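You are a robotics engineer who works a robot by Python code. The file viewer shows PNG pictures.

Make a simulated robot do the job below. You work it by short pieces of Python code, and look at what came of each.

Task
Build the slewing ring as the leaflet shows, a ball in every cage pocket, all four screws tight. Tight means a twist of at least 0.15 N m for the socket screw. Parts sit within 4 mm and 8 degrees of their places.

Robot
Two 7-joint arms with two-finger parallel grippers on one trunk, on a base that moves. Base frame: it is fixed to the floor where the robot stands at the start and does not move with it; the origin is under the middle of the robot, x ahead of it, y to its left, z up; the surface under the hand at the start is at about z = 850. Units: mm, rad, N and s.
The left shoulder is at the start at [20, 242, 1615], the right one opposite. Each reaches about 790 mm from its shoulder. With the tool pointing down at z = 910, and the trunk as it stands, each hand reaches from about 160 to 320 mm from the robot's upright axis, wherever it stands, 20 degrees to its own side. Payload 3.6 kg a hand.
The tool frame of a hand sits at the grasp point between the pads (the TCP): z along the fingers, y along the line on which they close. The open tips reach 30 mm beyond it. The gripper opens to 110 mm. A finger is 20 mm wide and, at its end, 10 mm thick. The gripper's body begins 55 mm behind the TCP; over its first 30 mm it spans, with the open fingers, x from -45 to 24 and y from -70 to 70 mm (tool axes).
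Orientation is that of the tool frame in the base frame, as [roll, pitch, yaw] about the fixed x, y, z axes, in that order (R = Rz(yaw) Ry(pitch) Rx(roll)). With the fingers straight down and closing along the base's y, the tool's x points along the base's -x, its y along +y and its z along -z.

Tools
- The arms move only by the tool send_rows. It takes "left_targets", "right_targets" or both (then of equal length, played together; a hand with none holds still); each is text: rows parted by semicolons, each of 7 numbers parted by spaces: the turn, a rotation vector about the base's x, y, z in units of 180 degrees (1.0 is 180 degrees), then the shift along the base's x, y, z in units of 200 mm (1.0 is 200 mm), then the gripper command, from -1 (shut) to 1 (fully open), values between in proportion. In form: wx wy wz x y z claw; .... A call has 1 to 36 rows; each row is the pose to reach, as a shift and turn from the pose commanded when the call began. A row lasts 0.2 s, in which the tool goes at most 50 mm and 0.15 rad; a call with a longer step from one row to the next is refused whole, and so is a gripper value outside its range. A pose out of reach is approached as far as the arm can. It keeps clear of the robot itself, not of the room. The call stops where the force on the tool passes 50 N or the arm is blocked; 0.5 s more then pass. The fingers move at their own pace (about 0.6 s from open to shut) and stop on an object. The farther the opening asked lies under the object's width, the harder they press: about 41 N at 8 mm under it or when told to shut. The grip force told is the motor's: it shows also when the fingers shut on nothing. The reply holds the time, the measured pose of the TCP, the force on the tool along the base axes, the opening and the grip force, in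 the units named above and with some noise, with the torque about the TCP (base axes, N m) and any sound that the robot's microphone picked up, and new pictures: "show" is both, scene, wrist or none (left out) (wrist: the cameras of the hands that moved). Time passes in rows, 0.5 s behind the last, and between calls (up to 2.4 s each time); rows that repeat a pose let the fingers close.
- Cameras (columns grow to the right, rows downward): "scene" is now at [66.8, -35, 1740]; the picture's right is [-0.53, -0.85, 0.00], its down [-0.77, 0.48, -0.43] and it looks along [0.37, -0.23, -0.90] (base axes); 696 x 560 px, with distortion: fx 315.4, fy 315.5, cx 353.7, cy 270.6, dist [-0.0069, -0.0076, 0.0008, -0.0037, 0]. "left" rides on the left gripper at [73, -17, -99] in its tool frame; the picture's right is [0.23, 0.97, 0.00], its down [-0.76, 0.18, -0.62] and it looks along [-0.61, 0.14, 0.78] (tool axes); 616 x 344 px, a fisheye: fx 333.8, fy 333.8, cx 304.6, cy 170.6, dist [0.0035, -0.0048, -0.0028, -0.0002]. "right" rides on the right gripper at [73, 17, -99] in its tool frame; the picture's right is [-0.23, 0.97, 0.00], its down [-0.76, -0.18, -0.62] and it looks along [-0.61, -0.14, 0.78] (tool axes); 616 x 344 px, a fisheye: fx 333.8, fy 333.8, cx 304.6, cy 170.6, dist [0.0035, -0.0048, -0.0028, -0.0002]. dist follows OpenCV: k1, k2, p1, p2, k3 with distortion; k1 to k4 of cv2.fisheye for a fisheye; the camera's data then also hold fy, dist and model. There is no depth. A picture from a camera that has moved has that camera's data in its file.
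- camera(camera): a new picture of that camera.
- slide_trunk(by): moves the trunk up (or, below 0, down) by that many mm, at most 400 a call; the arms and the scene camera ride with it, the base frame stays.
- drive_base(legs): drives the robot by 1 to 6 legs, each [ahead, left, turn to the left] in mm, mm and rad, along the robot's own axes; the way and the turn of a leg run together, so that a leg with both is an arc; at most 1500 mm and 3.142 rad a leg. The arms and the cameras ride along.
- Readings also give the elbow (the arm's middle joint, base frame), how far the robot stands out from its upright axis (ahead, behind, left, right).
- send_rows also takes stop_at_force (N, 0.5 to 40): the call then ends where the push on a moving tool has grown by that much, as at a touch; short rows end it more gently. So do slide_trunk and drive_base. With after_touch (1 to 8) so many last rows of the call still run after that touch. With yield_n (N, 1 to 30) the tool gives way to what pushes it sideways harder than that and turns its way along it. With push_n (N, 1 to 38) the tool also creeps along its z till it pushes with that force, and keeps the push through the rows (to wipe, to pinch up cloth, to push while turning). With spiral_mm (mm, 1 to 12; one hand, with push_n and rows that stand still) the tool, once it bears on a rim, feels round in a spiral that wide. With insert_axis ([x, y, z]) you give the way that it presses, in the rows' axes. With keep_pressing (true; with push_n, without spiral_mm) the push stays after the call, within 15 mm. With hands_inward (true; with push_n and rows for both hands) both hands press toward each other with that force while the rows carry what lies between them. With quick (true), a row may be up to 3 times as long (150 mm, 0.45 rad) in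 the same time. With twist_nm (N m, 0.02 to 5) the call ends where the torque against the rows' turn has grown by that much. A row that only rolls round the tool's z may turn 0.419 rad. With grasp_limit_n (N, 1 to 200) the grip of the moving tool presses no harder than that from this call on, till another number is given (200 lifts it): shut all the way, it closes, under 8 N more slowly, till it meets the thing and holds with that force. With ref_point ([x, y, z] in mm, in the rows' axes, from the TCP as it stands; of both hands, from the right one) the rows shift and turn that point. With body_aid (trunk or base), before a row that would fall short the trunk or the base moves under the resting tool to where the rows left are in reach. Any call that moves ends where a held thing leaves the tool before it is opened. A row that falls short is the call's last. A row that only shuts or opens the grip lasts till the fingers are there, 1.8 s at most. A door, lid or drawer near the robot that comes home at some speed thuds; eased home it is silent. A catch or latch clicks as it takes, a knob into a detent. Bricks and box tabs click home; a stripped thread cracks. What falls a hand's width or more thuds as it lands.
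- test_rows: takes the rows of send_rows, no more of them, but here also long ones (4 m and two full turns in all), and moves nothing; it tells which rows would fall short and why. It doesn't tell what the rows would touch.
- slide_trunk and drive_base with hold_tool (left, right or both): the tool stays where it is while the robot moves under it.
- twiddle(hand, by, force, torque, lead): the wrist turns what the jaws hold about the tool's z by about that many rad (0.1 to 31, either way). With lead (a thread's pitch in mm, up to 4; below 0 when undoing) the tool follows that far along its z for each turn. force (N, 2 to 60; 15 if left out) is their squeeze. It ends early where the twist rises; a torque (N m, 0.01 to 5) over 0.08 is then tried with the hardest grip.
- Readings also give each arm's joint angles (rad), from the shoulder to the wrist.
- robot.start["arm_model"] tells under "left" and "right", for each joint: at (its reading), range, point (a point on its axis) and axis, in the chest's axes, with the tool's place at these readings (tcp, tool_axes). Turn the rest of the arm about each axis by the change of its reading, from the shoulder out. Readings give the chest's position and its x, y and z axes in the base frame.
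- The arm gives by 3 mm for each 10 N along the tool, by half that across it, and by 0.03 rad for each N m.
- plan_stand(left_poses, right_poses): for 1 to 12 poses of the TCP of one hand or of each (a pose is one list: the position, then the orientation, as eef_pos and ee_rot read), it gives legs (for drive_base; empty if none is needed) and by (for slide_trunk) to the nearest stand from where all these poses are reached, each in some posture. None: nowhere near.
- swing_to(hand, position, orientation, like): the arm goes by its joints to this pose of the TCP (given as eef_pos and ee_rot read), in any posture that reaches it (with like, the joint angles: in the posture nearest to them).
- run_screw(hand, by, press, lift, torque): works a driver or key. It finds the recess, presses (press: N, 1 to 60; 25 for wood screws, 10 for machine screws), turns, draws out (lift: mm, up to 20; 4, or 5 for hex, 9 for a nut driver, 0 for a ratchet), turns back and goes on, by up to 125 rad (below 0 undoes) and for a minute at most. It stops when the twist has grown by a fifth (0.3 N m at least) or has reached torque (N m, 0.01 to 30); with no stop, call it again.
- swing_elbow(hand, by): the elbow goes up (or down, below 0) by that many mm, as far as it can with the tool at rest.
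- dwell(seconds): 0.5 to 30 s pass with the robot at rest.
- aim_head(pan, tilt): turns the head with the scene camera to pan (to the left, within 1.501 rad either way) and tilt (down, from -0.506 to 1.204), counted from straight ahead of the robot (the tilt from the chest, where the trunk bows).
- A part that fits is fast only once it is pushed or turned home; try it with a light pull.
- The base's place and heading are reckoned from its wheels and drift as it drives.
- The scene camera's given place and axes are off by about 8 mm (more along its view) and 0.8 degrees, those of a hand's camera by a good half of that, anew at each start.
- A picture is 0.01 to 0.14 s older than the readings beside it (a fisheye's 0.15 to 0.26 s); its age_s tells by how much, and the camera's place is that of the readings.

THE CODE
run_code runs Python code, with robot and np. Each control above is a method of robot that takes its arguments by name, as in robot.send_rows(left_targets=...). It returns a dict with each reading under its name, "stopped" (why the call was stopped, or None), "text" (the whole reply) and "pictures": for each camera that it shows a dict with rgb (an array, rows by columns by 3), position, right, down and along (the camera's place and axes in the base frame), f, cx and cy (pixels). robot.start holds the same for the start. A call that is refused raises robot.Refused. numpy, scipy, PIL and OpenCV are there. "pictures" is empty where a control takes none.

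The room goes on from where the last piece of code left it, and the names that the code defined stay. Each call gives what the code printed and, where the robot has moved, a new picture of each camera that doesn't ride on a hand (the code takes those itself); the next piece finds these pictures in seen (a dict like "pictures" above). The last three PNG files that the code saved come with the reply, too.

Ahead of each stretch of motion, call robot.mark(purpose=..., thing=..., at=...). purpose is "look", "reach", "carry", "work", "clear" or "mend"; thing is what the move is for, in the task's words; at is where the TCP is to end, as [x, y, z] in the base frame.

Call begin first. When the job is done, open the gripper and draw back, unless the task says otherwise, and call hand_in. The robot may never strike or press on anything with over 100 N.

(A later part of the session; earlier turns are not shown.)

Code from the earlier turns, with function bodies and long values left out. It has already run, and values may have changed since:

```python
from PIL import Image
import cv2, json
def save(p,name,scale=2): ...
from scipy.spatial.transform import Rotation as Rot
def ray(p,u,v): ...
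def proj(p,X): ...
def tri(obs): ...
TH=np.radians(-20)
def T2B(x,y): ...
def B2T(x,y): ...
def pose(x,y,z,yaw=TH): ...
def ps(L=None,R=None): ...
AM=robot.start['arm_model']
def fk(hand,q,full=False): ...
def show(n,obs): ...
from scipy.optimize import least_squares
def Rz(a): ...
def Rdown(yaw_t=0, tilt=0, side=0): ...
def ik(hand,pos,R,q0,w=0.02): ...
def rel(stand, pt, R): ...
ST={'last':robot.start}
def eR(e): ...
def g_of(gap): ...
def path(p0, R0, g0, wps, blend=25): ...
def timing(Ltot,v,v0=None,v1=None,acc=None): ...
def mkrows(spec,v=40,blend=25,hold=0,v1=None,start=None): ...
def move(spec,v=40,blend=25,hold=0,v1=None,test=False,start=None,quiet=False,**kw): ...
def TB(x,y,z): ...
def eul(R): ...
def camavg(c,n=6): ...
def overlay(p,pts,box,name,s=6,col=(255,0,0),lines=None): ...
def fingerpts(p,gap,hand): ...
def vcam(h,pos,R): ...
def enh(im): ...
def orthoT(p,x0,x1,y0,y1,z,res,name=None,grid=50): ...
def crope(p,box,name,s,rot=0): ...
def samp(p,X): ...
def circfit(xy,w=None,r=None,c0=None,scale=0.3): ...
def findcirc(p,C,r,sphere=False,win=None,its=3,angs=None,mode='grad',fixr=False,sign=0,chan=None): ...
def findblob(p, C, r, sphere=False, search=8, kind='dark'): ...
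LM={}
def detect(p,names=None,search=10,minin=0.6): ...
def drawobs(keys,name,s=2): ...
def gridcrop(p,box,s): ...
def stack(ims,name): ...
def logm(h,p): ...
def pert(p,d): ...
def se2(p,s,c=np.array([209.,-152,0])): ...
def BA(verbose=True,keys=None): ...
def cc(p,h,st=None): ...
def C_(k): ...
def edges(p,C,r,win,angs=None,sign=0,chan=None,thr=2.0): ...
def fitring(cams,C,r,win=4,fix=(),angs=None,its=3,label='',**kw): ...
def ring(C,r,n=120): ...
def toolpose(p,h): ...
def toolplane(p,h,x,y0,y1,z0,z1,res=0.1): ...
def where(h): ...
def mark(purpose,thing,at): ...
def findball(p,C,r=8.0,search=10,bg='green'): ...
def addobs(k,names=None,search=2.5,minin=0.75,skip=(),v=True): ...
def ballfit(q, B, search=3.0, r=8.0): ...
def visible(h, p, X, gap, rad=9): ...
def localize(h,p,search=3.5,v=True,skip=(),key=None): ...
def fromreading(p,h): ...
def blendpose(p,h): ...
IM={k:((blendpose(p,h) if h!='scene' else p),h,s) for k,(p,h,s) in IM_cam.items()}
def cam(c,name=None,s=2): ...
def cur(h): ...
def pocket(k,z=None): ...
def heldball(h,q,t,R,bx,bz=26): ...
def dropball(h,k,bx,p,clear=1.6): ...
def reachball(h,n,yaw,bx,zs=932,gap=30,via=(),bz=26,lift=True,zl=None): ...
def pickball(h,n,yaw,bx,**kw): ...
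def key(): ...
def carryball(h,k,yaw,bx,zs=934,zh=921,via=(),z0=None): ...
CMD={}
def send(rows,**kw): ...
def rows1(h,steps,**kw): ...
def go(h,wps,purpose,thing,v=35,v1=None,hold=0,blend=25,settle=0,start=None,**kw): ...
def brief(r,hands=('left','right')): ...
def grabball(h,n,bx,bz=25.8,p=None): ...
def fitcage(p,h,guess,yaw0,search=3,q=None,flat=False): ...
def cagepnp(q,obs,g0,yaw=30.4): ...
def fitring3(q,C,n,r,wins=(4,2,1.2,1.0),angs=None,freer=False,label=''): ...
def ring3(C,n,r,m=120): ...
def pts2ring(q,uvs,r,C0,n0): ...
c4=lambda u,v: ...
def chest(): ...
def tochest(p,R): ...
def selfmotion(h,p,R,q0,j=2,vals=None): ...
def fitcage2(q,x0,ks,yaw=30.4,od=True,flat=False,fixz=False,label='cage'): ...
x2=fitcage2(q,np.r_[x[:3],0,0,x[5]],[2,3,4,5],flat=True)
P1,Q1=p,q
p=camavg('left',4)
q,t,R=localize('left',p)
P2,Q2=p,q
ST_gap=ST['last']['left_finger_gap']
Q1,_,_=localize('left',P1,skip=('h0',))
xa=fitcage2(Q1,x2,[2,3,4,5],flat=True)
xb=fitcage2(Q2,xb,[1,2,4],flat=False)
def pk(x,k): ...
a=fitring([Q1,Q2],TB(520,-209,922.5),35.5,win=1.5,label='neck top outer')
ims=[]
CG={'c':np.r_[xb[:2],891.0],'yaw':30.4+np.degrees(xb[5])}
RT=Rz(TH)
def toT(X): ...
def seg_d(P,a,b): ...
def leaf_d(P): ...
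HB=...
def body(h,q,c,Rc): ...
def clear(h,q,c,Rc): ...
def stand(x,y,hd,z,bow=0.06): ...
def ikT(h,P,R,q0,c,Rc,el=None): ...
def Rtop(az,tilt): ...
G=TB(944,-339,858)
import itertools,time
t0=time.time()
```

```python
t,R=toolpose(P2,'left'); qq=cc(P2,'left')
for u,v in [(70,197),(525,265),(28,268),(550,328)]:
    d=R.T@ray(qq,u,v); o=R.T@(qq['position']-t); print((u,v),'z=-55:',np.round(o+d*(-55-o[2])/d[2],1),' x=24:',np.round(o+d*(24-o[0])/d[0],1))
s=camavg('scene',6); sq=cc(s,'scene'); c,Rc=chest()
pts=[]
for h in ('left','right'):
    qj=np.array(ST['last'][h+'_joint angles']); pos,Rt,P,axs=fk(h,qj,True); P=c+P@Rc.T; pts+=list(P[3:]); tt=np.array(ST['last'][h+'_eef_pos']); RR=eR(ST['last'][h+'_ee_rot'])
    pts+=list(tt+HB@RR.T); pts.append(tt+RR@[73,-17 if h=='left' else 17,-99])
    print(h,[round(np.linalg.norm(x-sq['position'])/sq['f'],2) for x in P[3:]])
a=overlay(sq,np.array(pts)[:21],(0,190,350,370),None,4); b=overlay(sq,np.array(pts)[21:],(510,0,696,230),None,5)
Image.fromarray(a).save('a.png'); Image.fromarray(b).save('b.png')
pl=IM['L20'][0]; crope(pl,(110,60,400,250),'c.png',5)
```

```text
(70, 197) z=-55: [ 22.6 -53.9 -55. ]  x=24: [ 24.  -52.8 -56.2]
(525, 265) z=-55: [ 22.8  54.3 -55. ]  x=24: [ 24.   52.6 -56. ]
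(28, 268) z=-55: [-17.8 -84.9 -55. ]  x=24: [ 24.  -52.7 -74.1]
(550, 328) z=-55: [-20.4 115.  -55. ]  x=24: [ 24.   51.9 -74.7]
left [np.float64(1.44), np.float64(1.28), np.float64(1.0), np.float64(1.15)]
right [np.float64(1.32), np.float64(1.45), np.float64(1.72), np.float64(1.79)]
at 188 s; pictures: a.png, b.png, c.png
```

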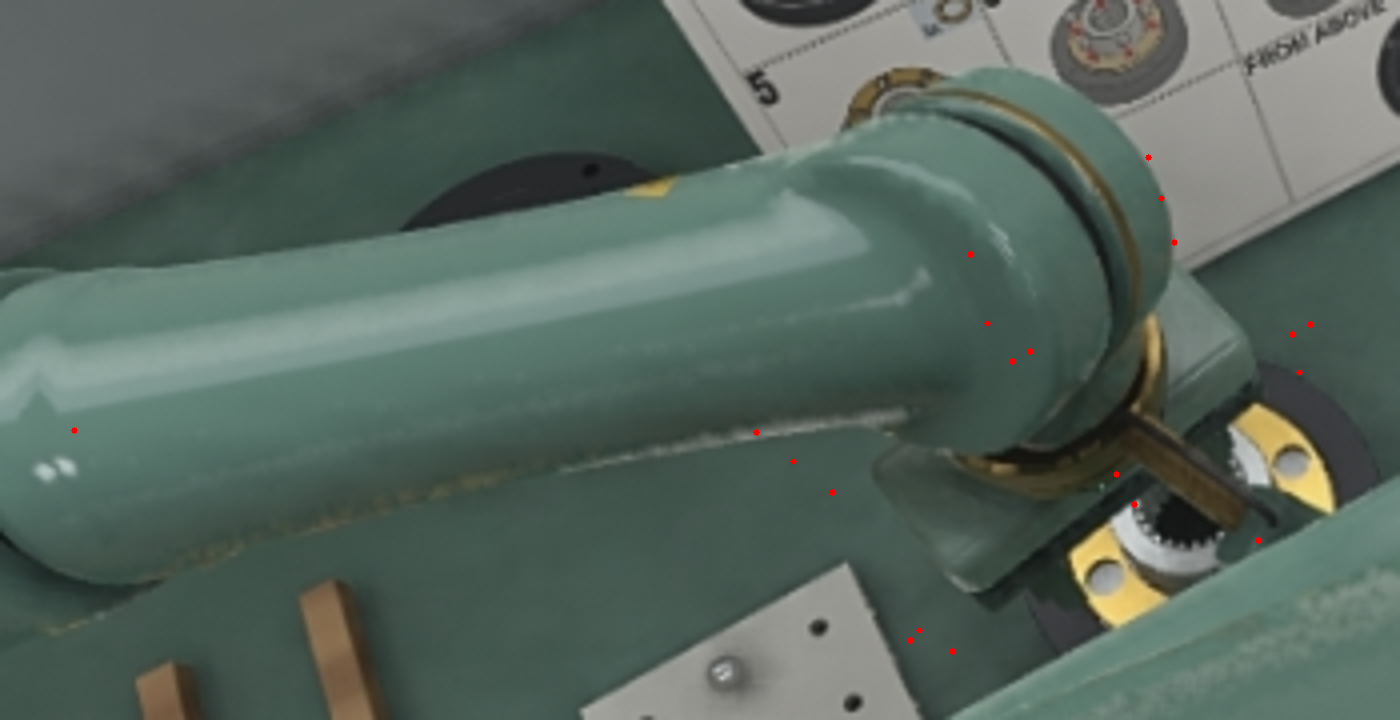

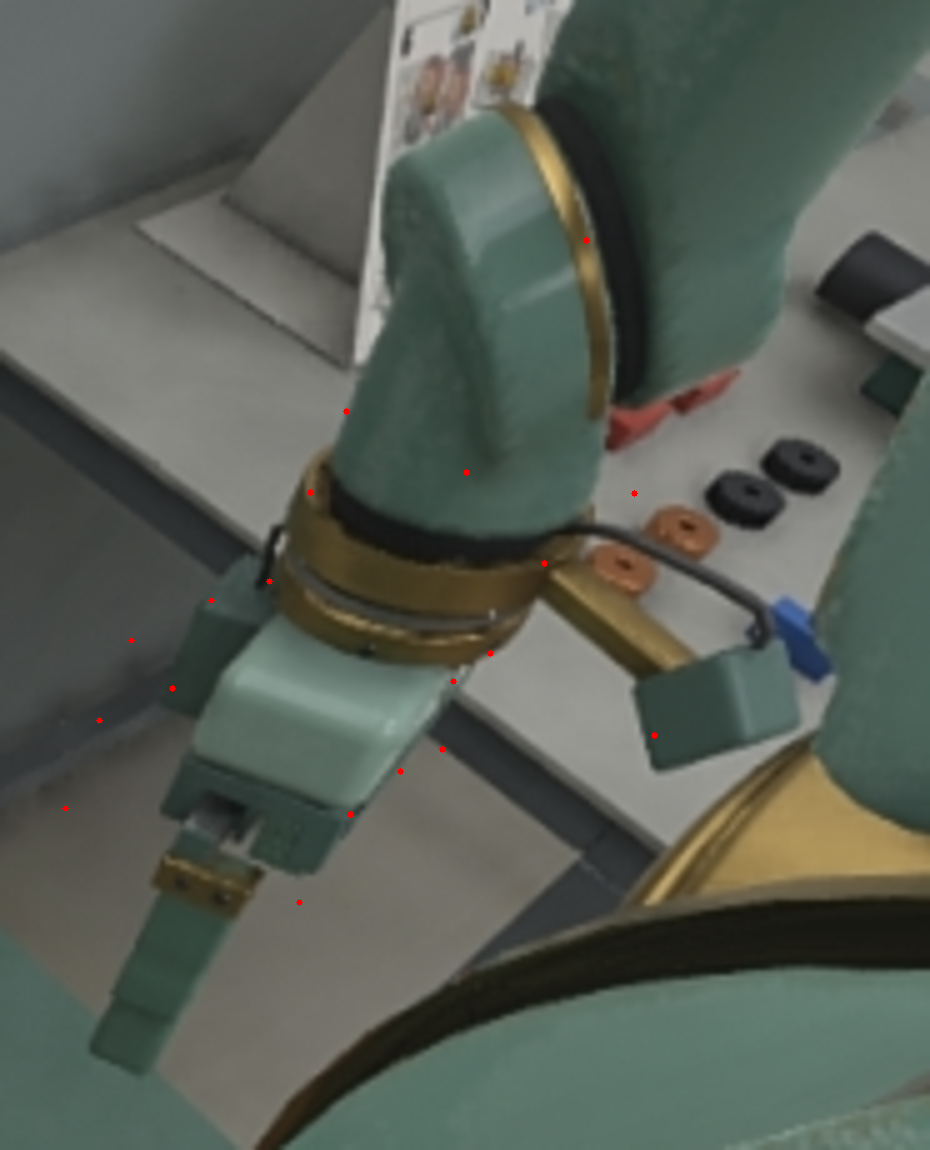

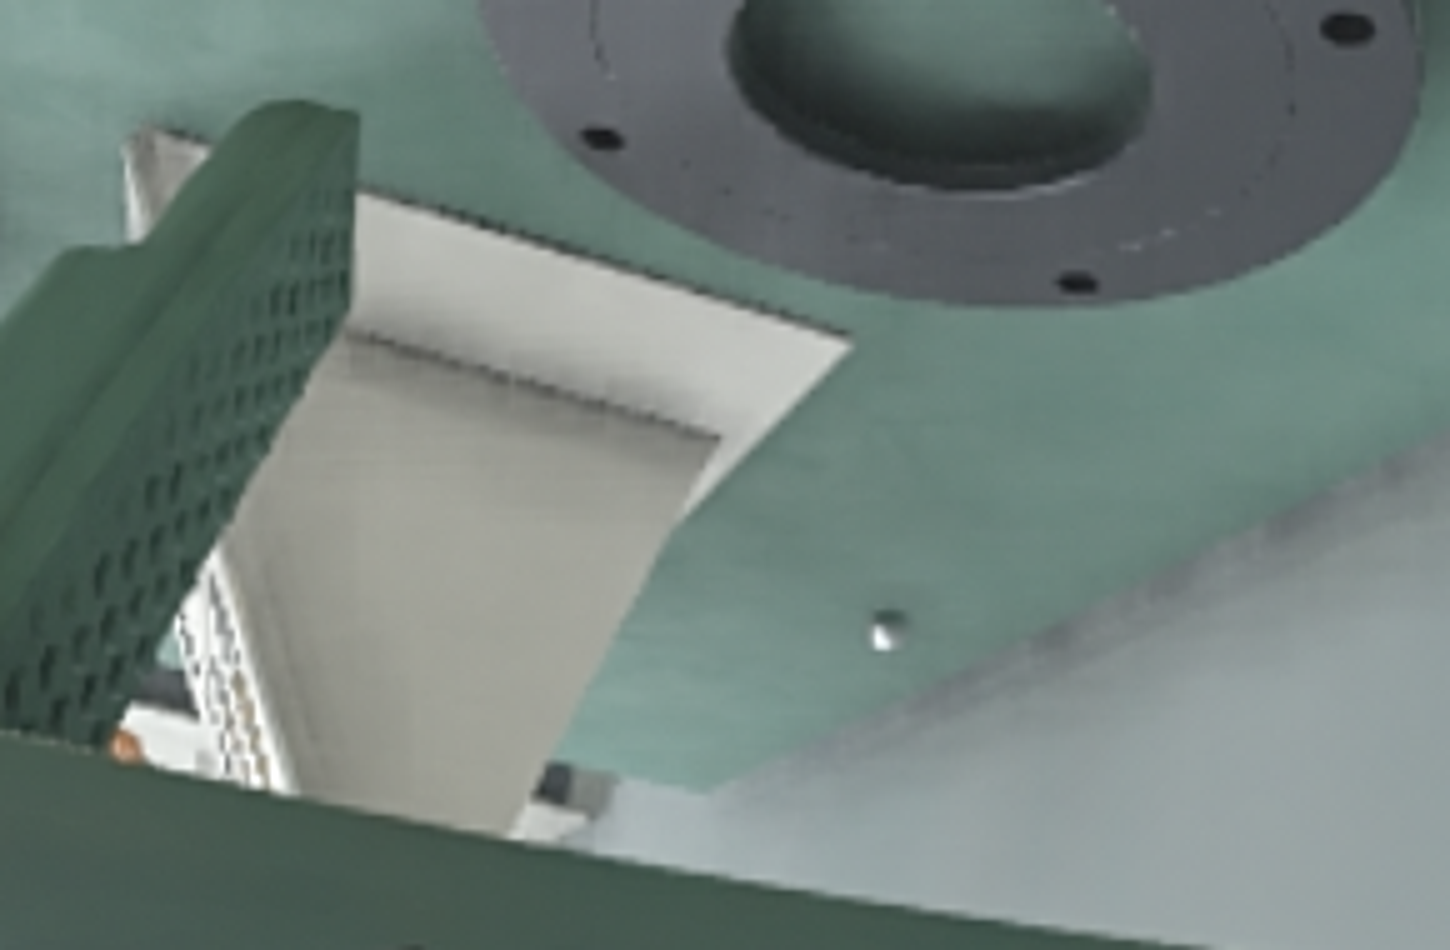

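```python
HB=np.array([[x,y,z] for x in(-24,24) for y in(-55,0,55) for z in(-55,-85,-115)]+[[-45,y,z] for y in(-30,30) for z in(-70,-115)],float)
def body(h,q,c,Rc):
    pos,Rt,pts,axs=fk(h,q,True); W=lambda X:toT(c+np.atleast_2d(X)@Rc.T); s=np.linspace(0,1,10)[:,None]; sg=-1 if h=='left' else 1
    return {'upper':(W(pts[1]+s*(pts[3]-pts[1])),60),'fore':(W(pts[3]+s*(pts[5]-pts[3])),46),'wrist':(W(np.array([pts[5],pts[6]])),52),
            'hand':(W(pos+HB@Rt.T),0),'cam':(W(pos+np.array([[85,sg*20,-112],[55,sg*12,-130]])@Rt.T),26)}
t0=time.time()
for (x,y,hd),z in [((263,-64,-40),1200),((263,-110,-45),1200),((263,-110,-45),1260),((263,-140,-45),1260),((250,-120,-55),1260)]:
    c,Rc=stand(x,y,hd,z); best=[]
    for az,tilt in itertools.product([-68,-76,-84],[30,42]):
        R=Rdown(az,tilt); P=G-R@[5,0,26]
        for el in (1120,1200):
            qq,e=ikT('left',P,R,np.array([1.3,0.6,-1.6,1.0,1.5,-0.8,0.8]),c,Rc,el)
            if e>0.005: continue
            cl=clear('left',qq,c,Rc); m=min(min(v[0] for v in cl.values()),min(v[1] for v in cl.values())+5); E=toT(c+Rc@fk('left',qq,True)[2][3])
            best.append((round(m),az,tilt,np.round(qq,2),np.round(E),{k:np.round(v).astype(int).tolist() for k,v in cl.items()}))
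    best.sort(key=lambda b:-b[0]); print((x,y,hd,z),len(best))
    for b in best[:3]: print('    ',*b)
print(time.time()-t0)
```

```text
(263, -64, -40, 1200) 11
     8 -76 42 [ 1.36  0.51 -1.7   0.82  2.13 -0.64 -0.4 ] [ 744.   14. 1120.] {'upper': [84, 201, 210], 'fore': [8, 49, 126], 'wrist': [41, 34, 79], 'hand': [36, 16, 55], 'cam': [26, 81, 31]}
     6 -68 42 [ 1.36  0.54 -1.69  0.94  1.77 -0.58  0.01] [ 746.   22. 1120.] {'upper': [92, 199, 210], 'fore': [6, 68, 126], 'wrist': [22, 48, 79], 'hand': [24, 22, 55], 'cam': [7, 99, 31]}
     6 -84 42 [ 1.37  0.45 -1.74  0.65  2.47 -0.77 -0.75] [ 739.   -4. 1120.] {'upper': [69, 206, 210], 'fore': [6, 30, 126], 'wrist': [57, 20, 79], 'hand': [46, 10, 55], 'cam': [47, 62, 31]}
(263, -110, -45, 1200) 12
     21 -76 42 [ 1.28  0.85 -1.57  1.17  1.88 -0.61 -0.22] [ 768.   30. 1120.] {'upper': [95, 177, 210], 'fore': [23, 49, 126], 'wrist': [41, 34, 79], 'hand': [36, 16, 55], 'cam': [26, 81, 31]}
     15 -84 42 [ 1.29  0.82 -1.58  1.06  2.17 -0.7  -0.57] [ 768.   20. 1120.] {'upper': [85, 177, 210], 'fore': [26, 30, 126], 'wrist': [57, 20, 79], 'hand': [46, 10, 55], 'cam': [47, 62, 31]}
     10 -84 42 [ 1.59  0.75 -2.2   1.06  2.81 -0.49 -0.96] [ 775.   -5. 1172.] {'upper': [70, 170, 262], 'fore': [10, 30, 126], 'wrist': [57, 20, 79], 'hand': [46, 10, 56], 'cam': [47, 62, 31]}
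(263, -110, -45, 1260) 12
     10 -84 42 [ 1.02  0.69 -1.18  0.86  2.01 -0.8  -0.68] [7.44e+02 1.00e+00 1.12e+03] {'upper': [72, 201, 210], 'fore': [10, 30, 126], 'wrist': [57, 20, 79], 'hand': [46, 10, 55], 'cam': [47, 62, 31]}
     9 -76 42 [ 1.    0.73 -1.21  0.99  1.77 -0.67 -0.37] [ 745.   14. 1120.] {'upper': [85, 200, 210], 'fore': [9, 49, 126], 'wrist': [41, 34, 79], 'hand': [36, 16, 55], 'cam': [26, 81, 31]}
     5 -68 42 [ 1.    0.75 -1.24  1.09  1.48 -0.61  0.01] [ 745.   22. 1120.] {'upper': [91, 200, 210], 'fore': [5, 68, 126], 'wrist': [22, 48, 79], 'hand': [24, 22, 55], 'cam': [7, 99, 31]}
(263, -140, -45, 1260) 12
     11 -84 42 [ 0.97  0.78 -1.15  0.97  2.01 -0.79 -0.67] [ 745.    2. 1120.] {'upper': [73, 200, 210], 'fore': [11, 30, 126], 'wrist': [57, 20, 79], 'hand': [46, 10, 55], 'cam': [47, 62, 31]}
     9 -76 42 [ 0.95  0.81 -1.17  1.09  1.77 -0.67 -0.37] [ 745.   15. 1120.] {'upper': [85, 200, 210], 'fore': [9, 49, 126], 'wrist': [41, 34, 79], 'hand': [36, 16, 55], 'cam': [26, 81, 31]}
     5 -68 42 [ 0.93  0.83 -1.19  1.18  1.47 -0.61 -0.  ] [ 745.   21. 1120.] {'upper': [91, 200, 210], 'fore': [5, 68, 126], 'wrist': [22, 48, 79], 'hand': [24, 22, 55], 'cam': [7, 99, 31]}
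(250, -120, -55, 1260) 12
     15 -84 42 [ 0.76  0.97 -0.92  1.07  1.97 -0.77 -0.63] [ 753.    8. 1120.] {'upper': [77, 192, 210], 'fore': [16, 30, 126], 'wrist': [57, 20, 79], 'hand': [46, 10, 55], 'cam': [47, 62, 31]}
     13 -76 42 [ 0.72  0.99 -0.92  1.18  1.72 -0.66 -0.33] [ 752.   19. 1120.] {'upper': [87, 193, 210], 'fore': [13, 49, 126], 'wrist': [41, 34, 79], 'hand': [36, 16, 55], 'cam': [26, 81, 31]}
     7 -68 42 [ 0.7   1.01 -0.93  1.27  1.43 -0.61  0.05] [ 751.   25. 1120.] {'upper': [93, 194, 210], 'fore': [8, 68, 126], 'wrist': [22, 48, 79], 'hand': [24, 22, 55], 'cam': [7, 99, 31]}
15.193325519561768
at 188 s; pictures: none, as the robot has not moved
```

```python
p=pickball('left','b0',12,-4.5,zs=934,lift=False)
save(p,'a.png',2)
p=carryball('left',3,12,-4.5,zs=976,zh=960,z0=936)
save(p,'l.png',2)
q,t,R=localize('left',p); b=heldball('left',q,t,R,-4.5)
```

```text
NOT MOVED: left hand would fall short: row 2, 3, 4, 5, 6, 7, 8, 9 (row 2: the arm would meet the robot's body; short by 16.0 mm and 0.0 rad; another posture of the arm reaches the last pose; with body_aid the robot looks for a place from which the rows are in reach)
Traceback (most recent call last):
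  File "code97", line 2, in <module>
    p=pickball('left','b0',12,-4.5,zs=934,lift=False)
  File "code48", line 10, in pickball
    p=reachball(h,n,yaw,bx,**kw); r=grabball(h,n,bx,p=p)
  File "code48", line 7, in reachball
    go(h,w,'reach','ball',v=40,v1=5,blend=16,settle=0.5)
    ~~^^^^^^^^^^^^^^^^^^^^^^^^^^^^^^^^^^^^^^^^^^^^^^^^^^
  File "code54", line 22, in go
    if 'every row' not in t['text']: print('NOT MOVED:',t['text']); raise RuntimeError('reach')
                                                                    ^^^^^^^^^^^^^^^^^^^^^^^^^^^
RuntimeError: reach
at 188 s; pictures: scene
```

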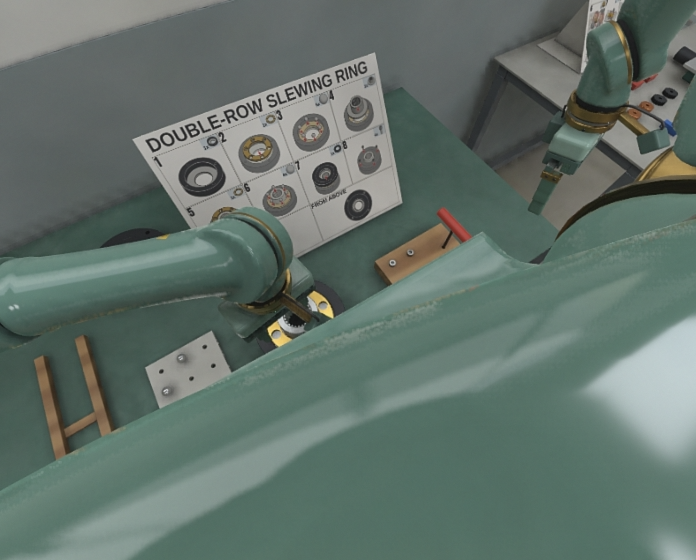

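```python
def test(h,wps,v=40,blend=16,**kw):
    rows=mkrows({h:wps},v,blend,0,None,{h:cur(h)}); n=len(rows[h+'_targets'].split(';')); t=robot.test_rows(**rows)['text']; return n,t[:230]
g=g_of(30)
for k,yaw,bx in [(3,12,-4.5),(3,-148,3),(3,-135,3),(2,-28,-3),(2,-45,-4),(1,-75,-4),(0,20,4),(5,-28,3),(4,-88,3)]:
    Rg=Rdown(yaw); tp=pocket(k)-Rg@np.array([bx,0,0]); mid=[(TB(520,-190,985),Rdown(yaw/2),g),(TB(520,-200,980),Rg,g)] if abs(yaw)>40 else []
    print(k,yaw,test('left',mid+[(np.r_[tp[:2],972],Rg,g),(np.r_[tp[:2],925],Rg,g)]))
for yaw in (12,-28,-75):
  for n in ('b0','b3'):
    Rg=Rdown(yaw); B=LM[n][0]
    print(n,yaw,test('left',[(TB(510,-80,960),Rdown((yaw+10)/2),g),(np.r_[B[:2],932],Rg,g),(B+[0,0,26],Rg,g)]))
```

```text
3 12 (5, 'every row is in reach')
3 -148 (26, 'every row is in reach')
3 -135 (24, 'every row is in reach')
2 -28 (9, "left hand would fall short: row 3, 4, 5, 6, 7, 8, 9 (row 3: the arm would meet the robot's body; short by 7.0 mm and 0.14 rad; another posture of the arm reaches the last pose; with body_aid the robot looks for a place from which ")
2 -45 (12, "left hand would fall short: row 10 (row 10: the arm would meet the robot's body; short by 23.0 mm and 0.0 rad; another posture of the arm reaches the last pose; with body_aid the robot looks for a place from which the rows are in ")
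1 -75 (16, 'every row is in reach')
0 20 (5, 'every row is in reach')
5 -28 (9, 'every row is in reach')
4 -88 (18, 'every row is in reach')
b0 12 (9, 'every row is in reach')
b3 12 (9, 'every row is in reach')
b0 -28 (9, 'every row is in reach')
b3 -28 (9, 'every row is in reach')
b0 -75 (15, 'every row is in reach')
b3 -75 (15, 'every row is in reach')
at 188 s; pictures: scene
```

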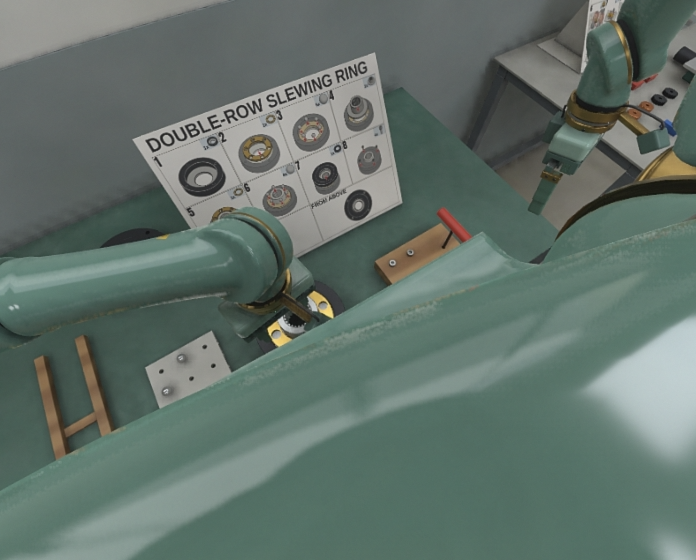

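```python
for yaw,bx,tilt,zh in [(-28,-3,0,950),(-28,-3,0,940),(-28,-3,0,928),(-12,-4.5,0,960),(-12,-4.5,0,945),(-45,-4.5,0,945),(-28,-4.5,-4,960)]:
    Rg=Rdown(yaw,tilt); tp=pocket(2)-Rg@np.array([bx,0,26])
    print(yaw,tilt,zh,test('left',[(TB(510,-100,950),Rdown((yaw+10)/2),g),(TB(495,-120,zh),Rg,g),(np.r_[tp[:2],zh],Rg,g),(np.r_[tp[:2],925],Rg,g)],v=20))
Rg=Rdown(12); tp=pocket(3)-Rg@np.array([-4.5,0,26])
print(test('left',[(TB(510,-80,960),Rg,g),(TB(458,0,936),Rg,g),(TB(510,-130,966),Rg,g),(TB(497,-215,968),Rg,g),(np.r_[tp[:2],964],Rg,g),(np.r_[tp[:2],925],Rg,g)],v=30))
```

```text
-28 0 950 (17, "left hand would fall short: row 13, 14, 15, 16 (row 13: the arm would meet the robot's body; short by 10.0 mm and 0.0 rad; another posture of the arm reaches the last pose; with body_aid the robot looks for a place from which the ")
-28 0 940 (16, "left hand would fall short: row 14 (row 14: the arm would meet the robot's body; short by 12.0 mm and 0.0 rad; another posture of the arm reaches the last pose; with body_aid the robot looks for a place from which the rows are in ")
-28 0 928 (16, 'every row is in reach')
-12 0 960 (15, "left hand would fall short: row 9, 10, 11, 12, 13, 14, 15 (row 9: the arm would meet the robot's body; short by 4.0 mm and 0.0 rad; another posture of the arm reaches the last pose; with body_aid the robot looks for a place from w")
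-12 0 945 (14, "left hand would fall short: row 11, 12, 13 (row 11: the arm would meet the robot's body; short by 21.0 mm and 0.0 rad; another posture of the arm reaches the last pose; with body_aid the robot looks for a place from which the rows")
-45 0 945 (21, 'every row is in reach')
-28 -4 960 (18, "left hand would fall short: row 13, 14, 15, 16, 17 (row 13: the arm would meet the robot's body; short by 9.0 mm and 0.0 rad; another posture of the arm reaches the last pose; with body_aid the robot looks for a place from which t")
(19, 'every row is in reach')
at 188 s; pictures: scene
```

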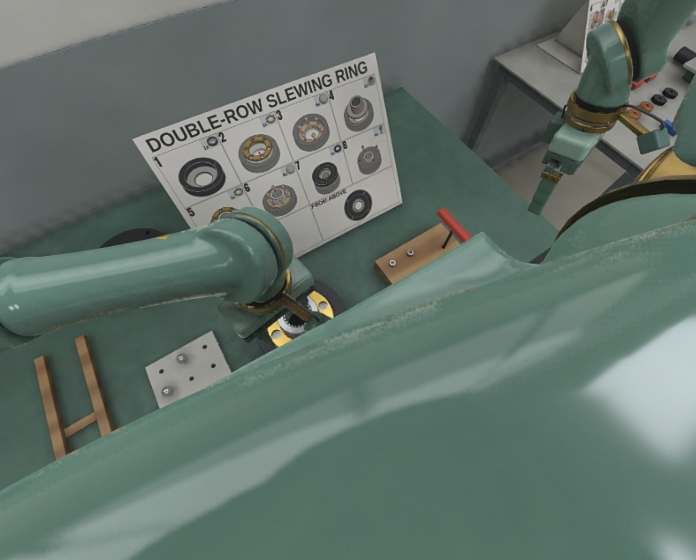

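```python
mark('reach','ball',LM['b0'][0]+[0,0,26])
r=robot.slide_trunk(by=50,hold_tool='left'); ST['last']=r; CMD.pop('left',None); CMD.pop('right',None); brief(r); print(r['chest position'])
p=pickball('left','b0',12,-4.5,zs=934,lift=False,via=[(TB(500,-90,962),Rdown(12),g_of(40))])
save(p,'a.png',2)
```

```text
left T [ 506.7 -185.1  985.6] ypr [10.1 -0.2 -0.2] F_T [ 0.1 -0.1  0.2] M_T [-0.01 -0.01 -0.02] gap 60.1 gf 0.1 q [ 1.07  0.14 -1.72  1.89  1.58 -1.86  2.58] t 189.1
right T [ 452.1 -679.1 1100.6] ypr [14.8 10.  -0.3] F_T [ 0.8  0.8 -0.1] M_T [-0.02 -0.01  0.06] gap 109.9 gf 0.1 q [-0.56  2.56 -0.74  2.09 -0.47  0.39  2.22] t 189.1
[193.0, -232.1, 1366.5]
   err T [ 0.7 -0.5 -0.2] len 212
   settled err T [ 0.6 -0.4 -0.1]
left T [454.3  -2.  891.8] ypr [11.7  0.1  0. ] F_T [-0.   0.4  0.3] M_T [-0.01  0.01 -0.01] gap 30.2 gf 0.0 q [ 0.82  0.72 -1.84  2.13  1.07 -1.56  2.31] t 192.0
loc {'th2': 0.0, 'b0': 0.1} dTCP [ 0.28 -0.53 -0.06] drot [-0.0003 -0.     -0.0001] TCP T [454.82  -2.29 891.67]
ball in tool [-3.53  0.86 28.24] shift [-0.84  0.99 -2.44]
   err T [ 1.1  1.4 -0.3] len 3
left T [4.540e+02 2.000e-01 8.892e+02] ypr [11.9  0.1 -0. ] F_T [-0.4  0.1 -0.1] M_T [-0.02  0.02  0.01] gap 24.0 gf 0.1 q [ 0.82  0.72 -1.85  2.12  1.06 -1.55  2.31] t 192.6
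   err T [0.6 0.2 1.4] len 0
left T [453.5  -1.1 890.9] ypr [11.8  0.1  0. ] F_T [-0.4  0.5 -1.2] M_T [ 0.04 -0.01  0.  ] gap 14.6 gf 16.0 q [ 0.82  0.72 -1.85  2.12  1.07 -1.55  2.31] t 193.4
at 193 s; pictures: scene, a.png
```

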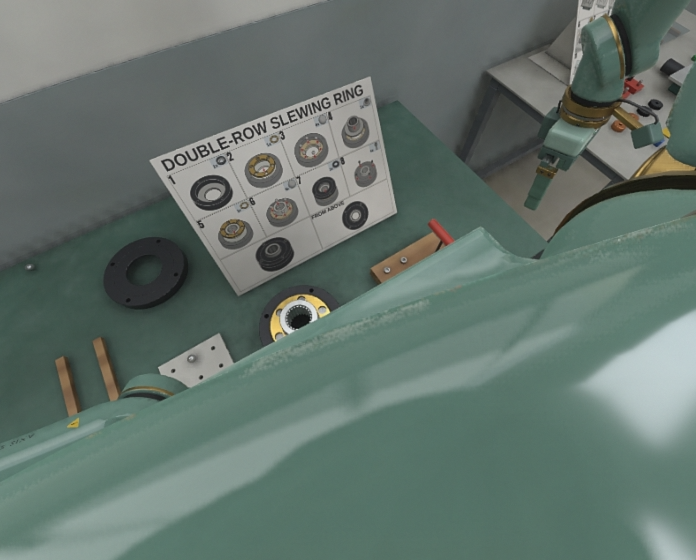

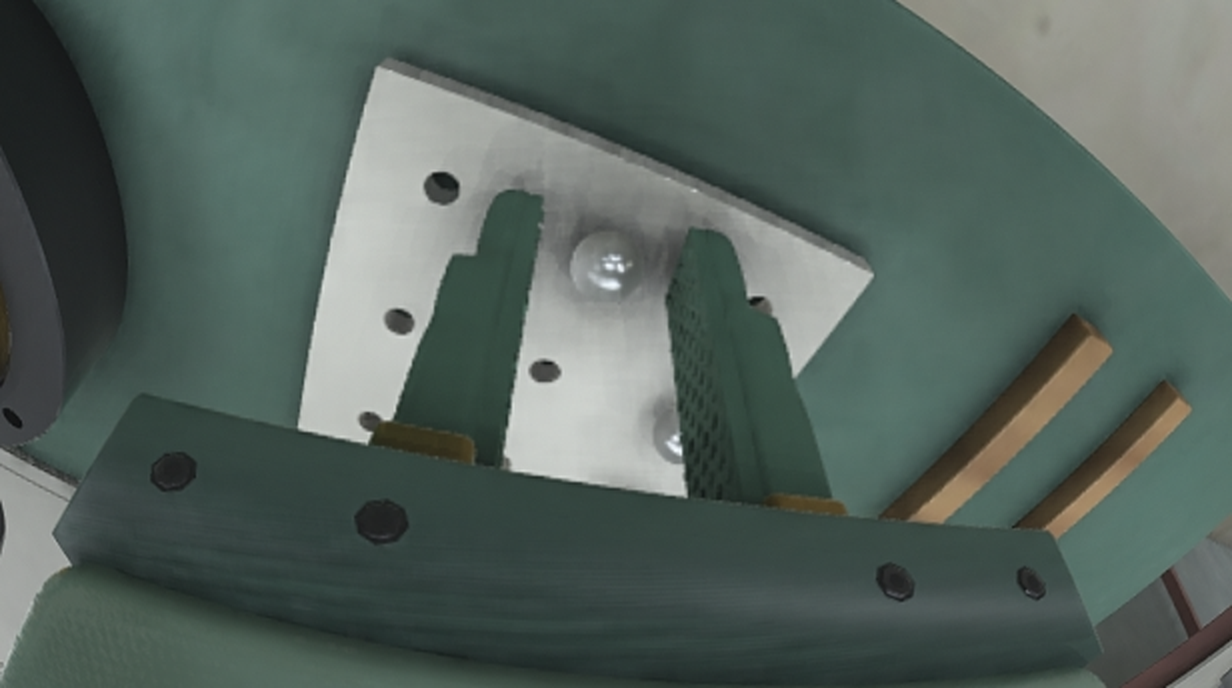

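```python
p=carryball('left',3,12,-4.5,zs=972,zh=958,z0=925,via=[(TB(485,-130,970),Rdown(12))])
save(p,'l.png',2)
q,t,R=localize('left',p); b=heldball('left',q,t,R,-4.5)
im=overlay(q,np.r_[ring(pocket(3),8.45,30),ring(pocket(2),8.45,30),ring(pocket(4),8.45,30),[t+R@b]],(200,20,420,180),'o.png',5)
```

```text
err T [-1.6 -0.9  0.5] len 244
   settled err T [-1.6 -0.5  0.5]
left T [ 472.8 -235.7  956.8] ypr [12.2 -0.2 -0.1] F_T [-1.1  0.3 -0.9] M_T [-0.    0.01 -0.03] gap 14.6 gf 16.3 q [ 0.96 -0.03 -1.75  1.73  1.5  -1.87  2.65] t 196.4
loc {'h1': 0.3, 'h2': 0.2, 'th2': 0.1, 'h3': 0.1} dTCP [ 0.47 -0.47 -0.1 ] drot [-0.0002 -0.0003  0.0013] TCP T [ 472.52 -236.57  956.16]
held ball x -5.3 score 22.9
at 196 s; pictures: scene, l.png, o.png
```

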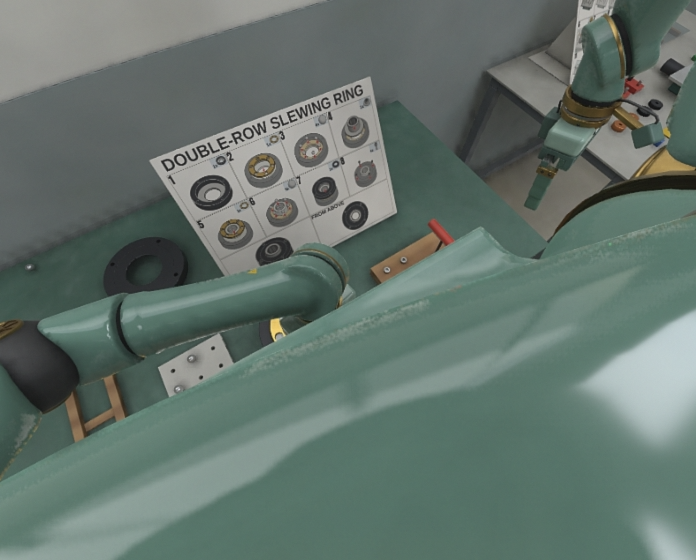

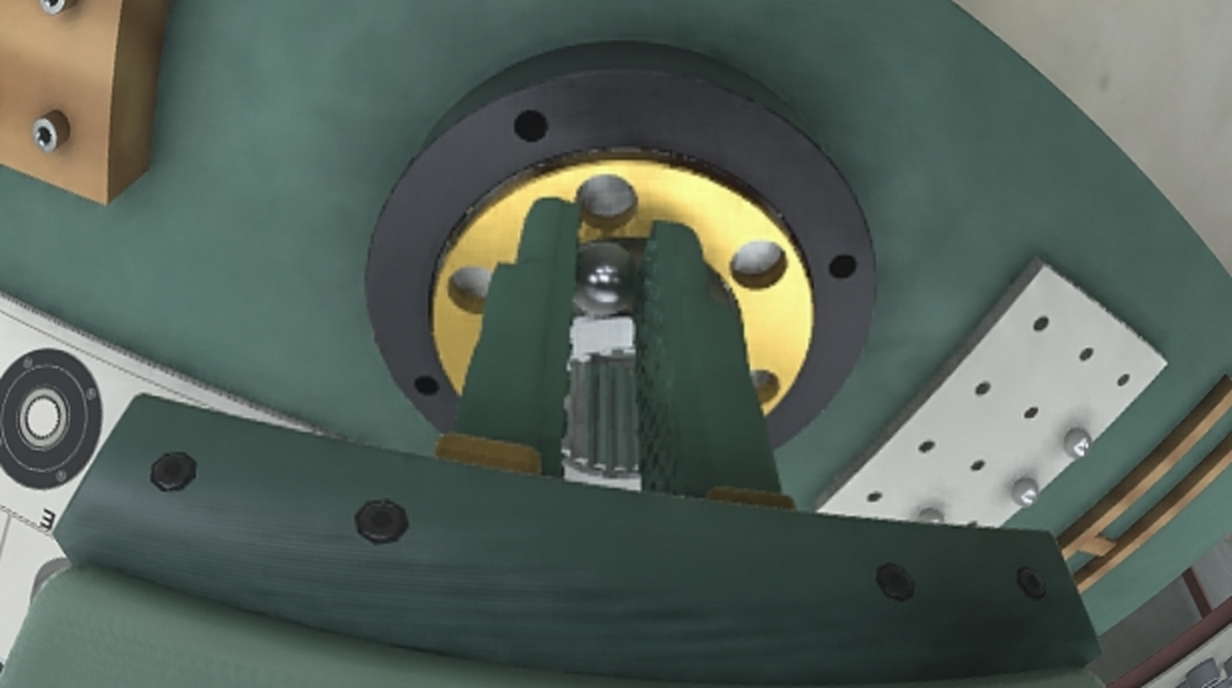

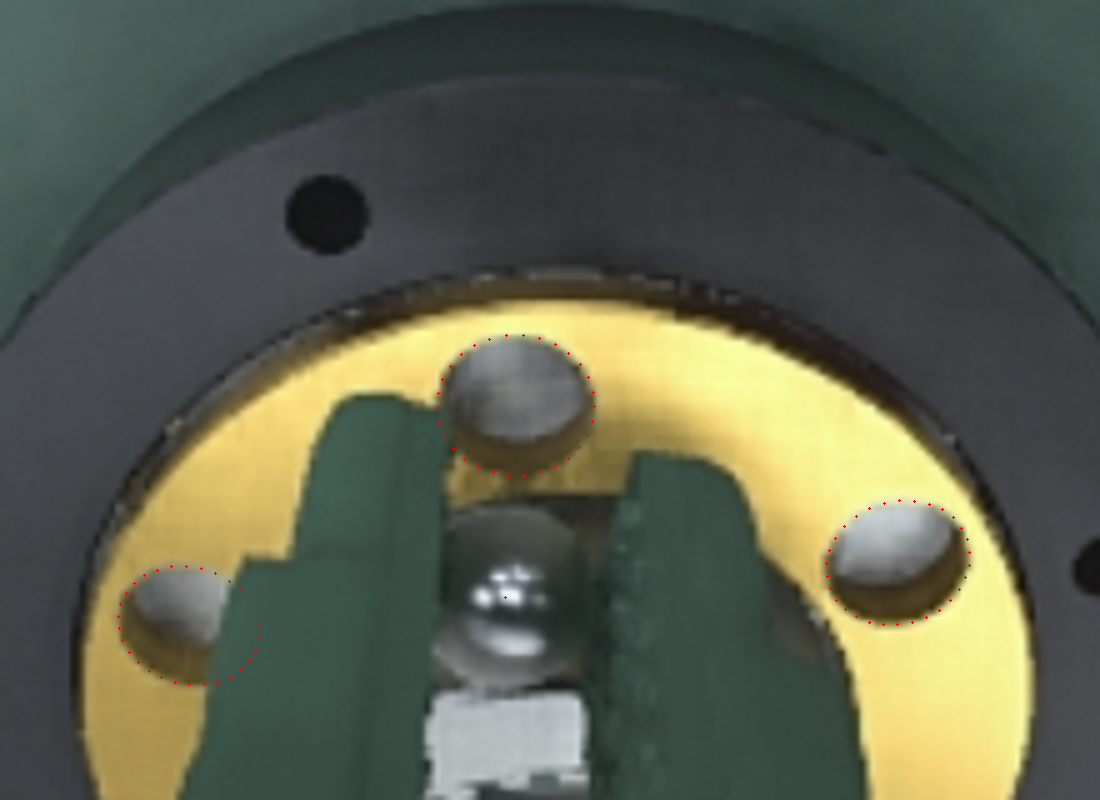

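```python
QS={'a':Q1,'b':Q2,'c':q}
dropball('left',3,-5.3,p,clear=4)
p=camavg('left',2); save(p,'l.png',2)
```

```text
loc {'h1': 0.3, 'h2': 0.2, 'th2': 0.1, 'h3': 0.1} dTCP [ 0.47 -0.47 -0.1 ] drot [-0.0002 -0.0003  0.0013] TCP T [ 472.52 -236.57  956.16]
held ball x -5.3 score 22.9
shift T [0.78 0.98] -31.2
   err T [-0.5  0.3  0.7] len 31
left T [ 474.6 -233.9  925.9] ypr [12.1 -0.2 -0.1] F_T [-0.4  1.  -0.9] M_T [ 0.01  0.   -0.01] gap 14.6 gf 16.1 q [ 0.9  -0.02 -1.77  1.65  1.41 -1.8   2.57] t 198.3
   err T [-0.9  0.5  1. ] len 0
left T [ 474.2 -233.7  926.2] ypr [12.1 -0.2 -0.1] F_T [0.5 0.2 0.1] M_T [ 0.01 -0.01 -0.03] gap 20.7 gf 0.1 q [ 0.9  -0.02 -1.77  1.65  1.41 -1.8   2.57] t 199.0
at 199 s; pictures: scene, l.png
```

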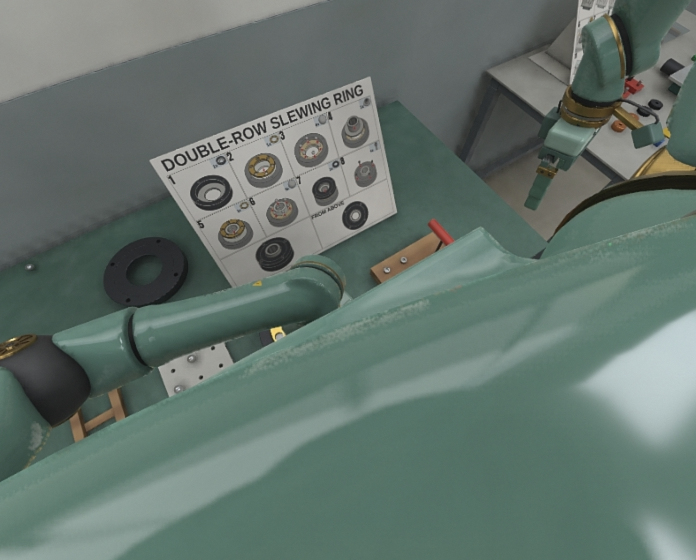

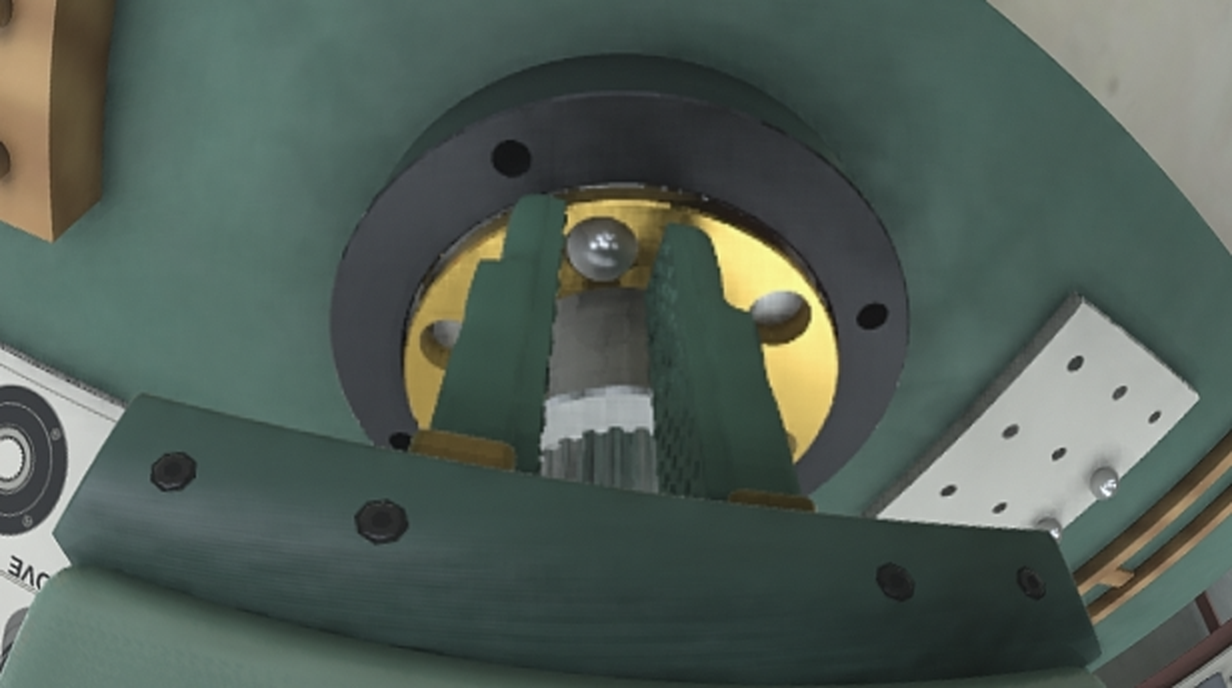

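```python
def ballz(q,k):
    o=ballfit(q,pocket(k),3.0)
    if not o: print('no ball'); return
    d=ray(q,*o['uv']); P=pocket(k); s_=((P-q['position'])[:2]@d[:2])/(d[:2]@d[:2]); X=q['position']+s_*d; print('ball',k,'z %.1f'%X[2],'lateral',np.round(np.linalg.norm((X-P)[:2]),2),'score %.1f'%o['score'])
q,t,R=localize('left',p); ballz(q,3)
p=pickball('left','b7',22,4,zs=934,zl=972,via=[(TB(505,-150,972),Rdown(16),g_of(24))])
save(p,'a.png',2)
p=carryball('left',0,22,4,zs=972,zh=958,z0=925,via=[(TB(568,-130,968),Rdown(22))])
save(p,'l.png',2)
q,t,R=localize('left',p); b=heldball('left',q,t,R,4); QS['d']=q
```

```text
loc {'h1': 0.5, 'h2': 0.2, 'th2': 0.1} dTCP [ 1.12 -0.07 -0.59] drot [-0.0003 -0.0005  0.0005] TCP T [ 474.85 -234.45  926.27]
ball 3 z 890.4 lateral 0.34 score 6.0
   err T [-0.8  0.9  3.2] len 262
   settled err T [-1.   1.   3.3]
left T [582.1   3.  893.5] ypr [21.8  0.   0.1] F_T [-0.2  0.   0.3] M_T [-0.03 -0.02 -0.01] gap 29.5 gf 0.1 q [ 0.88  0.65 -1.61  1.78  1.31 -1.49  2.09] t 202.1
loc {'th3': 0.0, 'b6': 0.7, 'b7': 0.7} dTCP [ 0.61 -0.21 -0.47] drot [-0.0007 -0.0003  0.0006] TCP T [583.01   2.45 892.17]
ball in tool [ 5.54 -0.18 28.74] shift [-1.54 -0.22 -2.94]
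   err T [-0.1  0.1  1.4] len 3
left T [582.    1.5 888.7] ypr [21.8  0.1  0.2] F_T [-0.1 -0.8 -0.1] M_T [ 0.01  0.04 -0.01] gap 23.6 gf 0.1 q [ 0.88  0.65 -1.62  1.78  1.31 -1.49  2.09] t 202.8
   err T [-0.   1.8  2.7] len 0
left T [582.1   3.3 890. ] ypr [21.8  0.1  0.2] F_T [ 0.1 -0.8 -0.4] M_T [-0.01  0.02 -0.02] gap 14.7 gf 16.2 q [ 0.88  0.65 -1.62  1.78  1.31 -1.49  2.09] t 203.4
   err T [0.  3.3 0.3] len 199
   settled err T [-0.   3.5  0.3]
left T [ 564.1 -180.9  955.4] ypr [22.3  0.2 -0.3] F_T [-0.2 -0.4 -0.5] M_T [-0.03 -0.   -0.03] gap 14.7 gf 16.2 q [ 1.01  0.15 -1.64  1.66  1.52 -1.77  2.51] t 206.0
loc {'th2': 0.0, 'h3': 0.0, 'th3': 0.0} dTCP [ 0.66 -1.21  0.19] drot [-0.0011 -0.0004 -0.0001] TCP T [ 564.21 -183.36  955.76]
held ball x 3.8 score 23.1
at 206 s; pictures: scene, a.png, l.png
```

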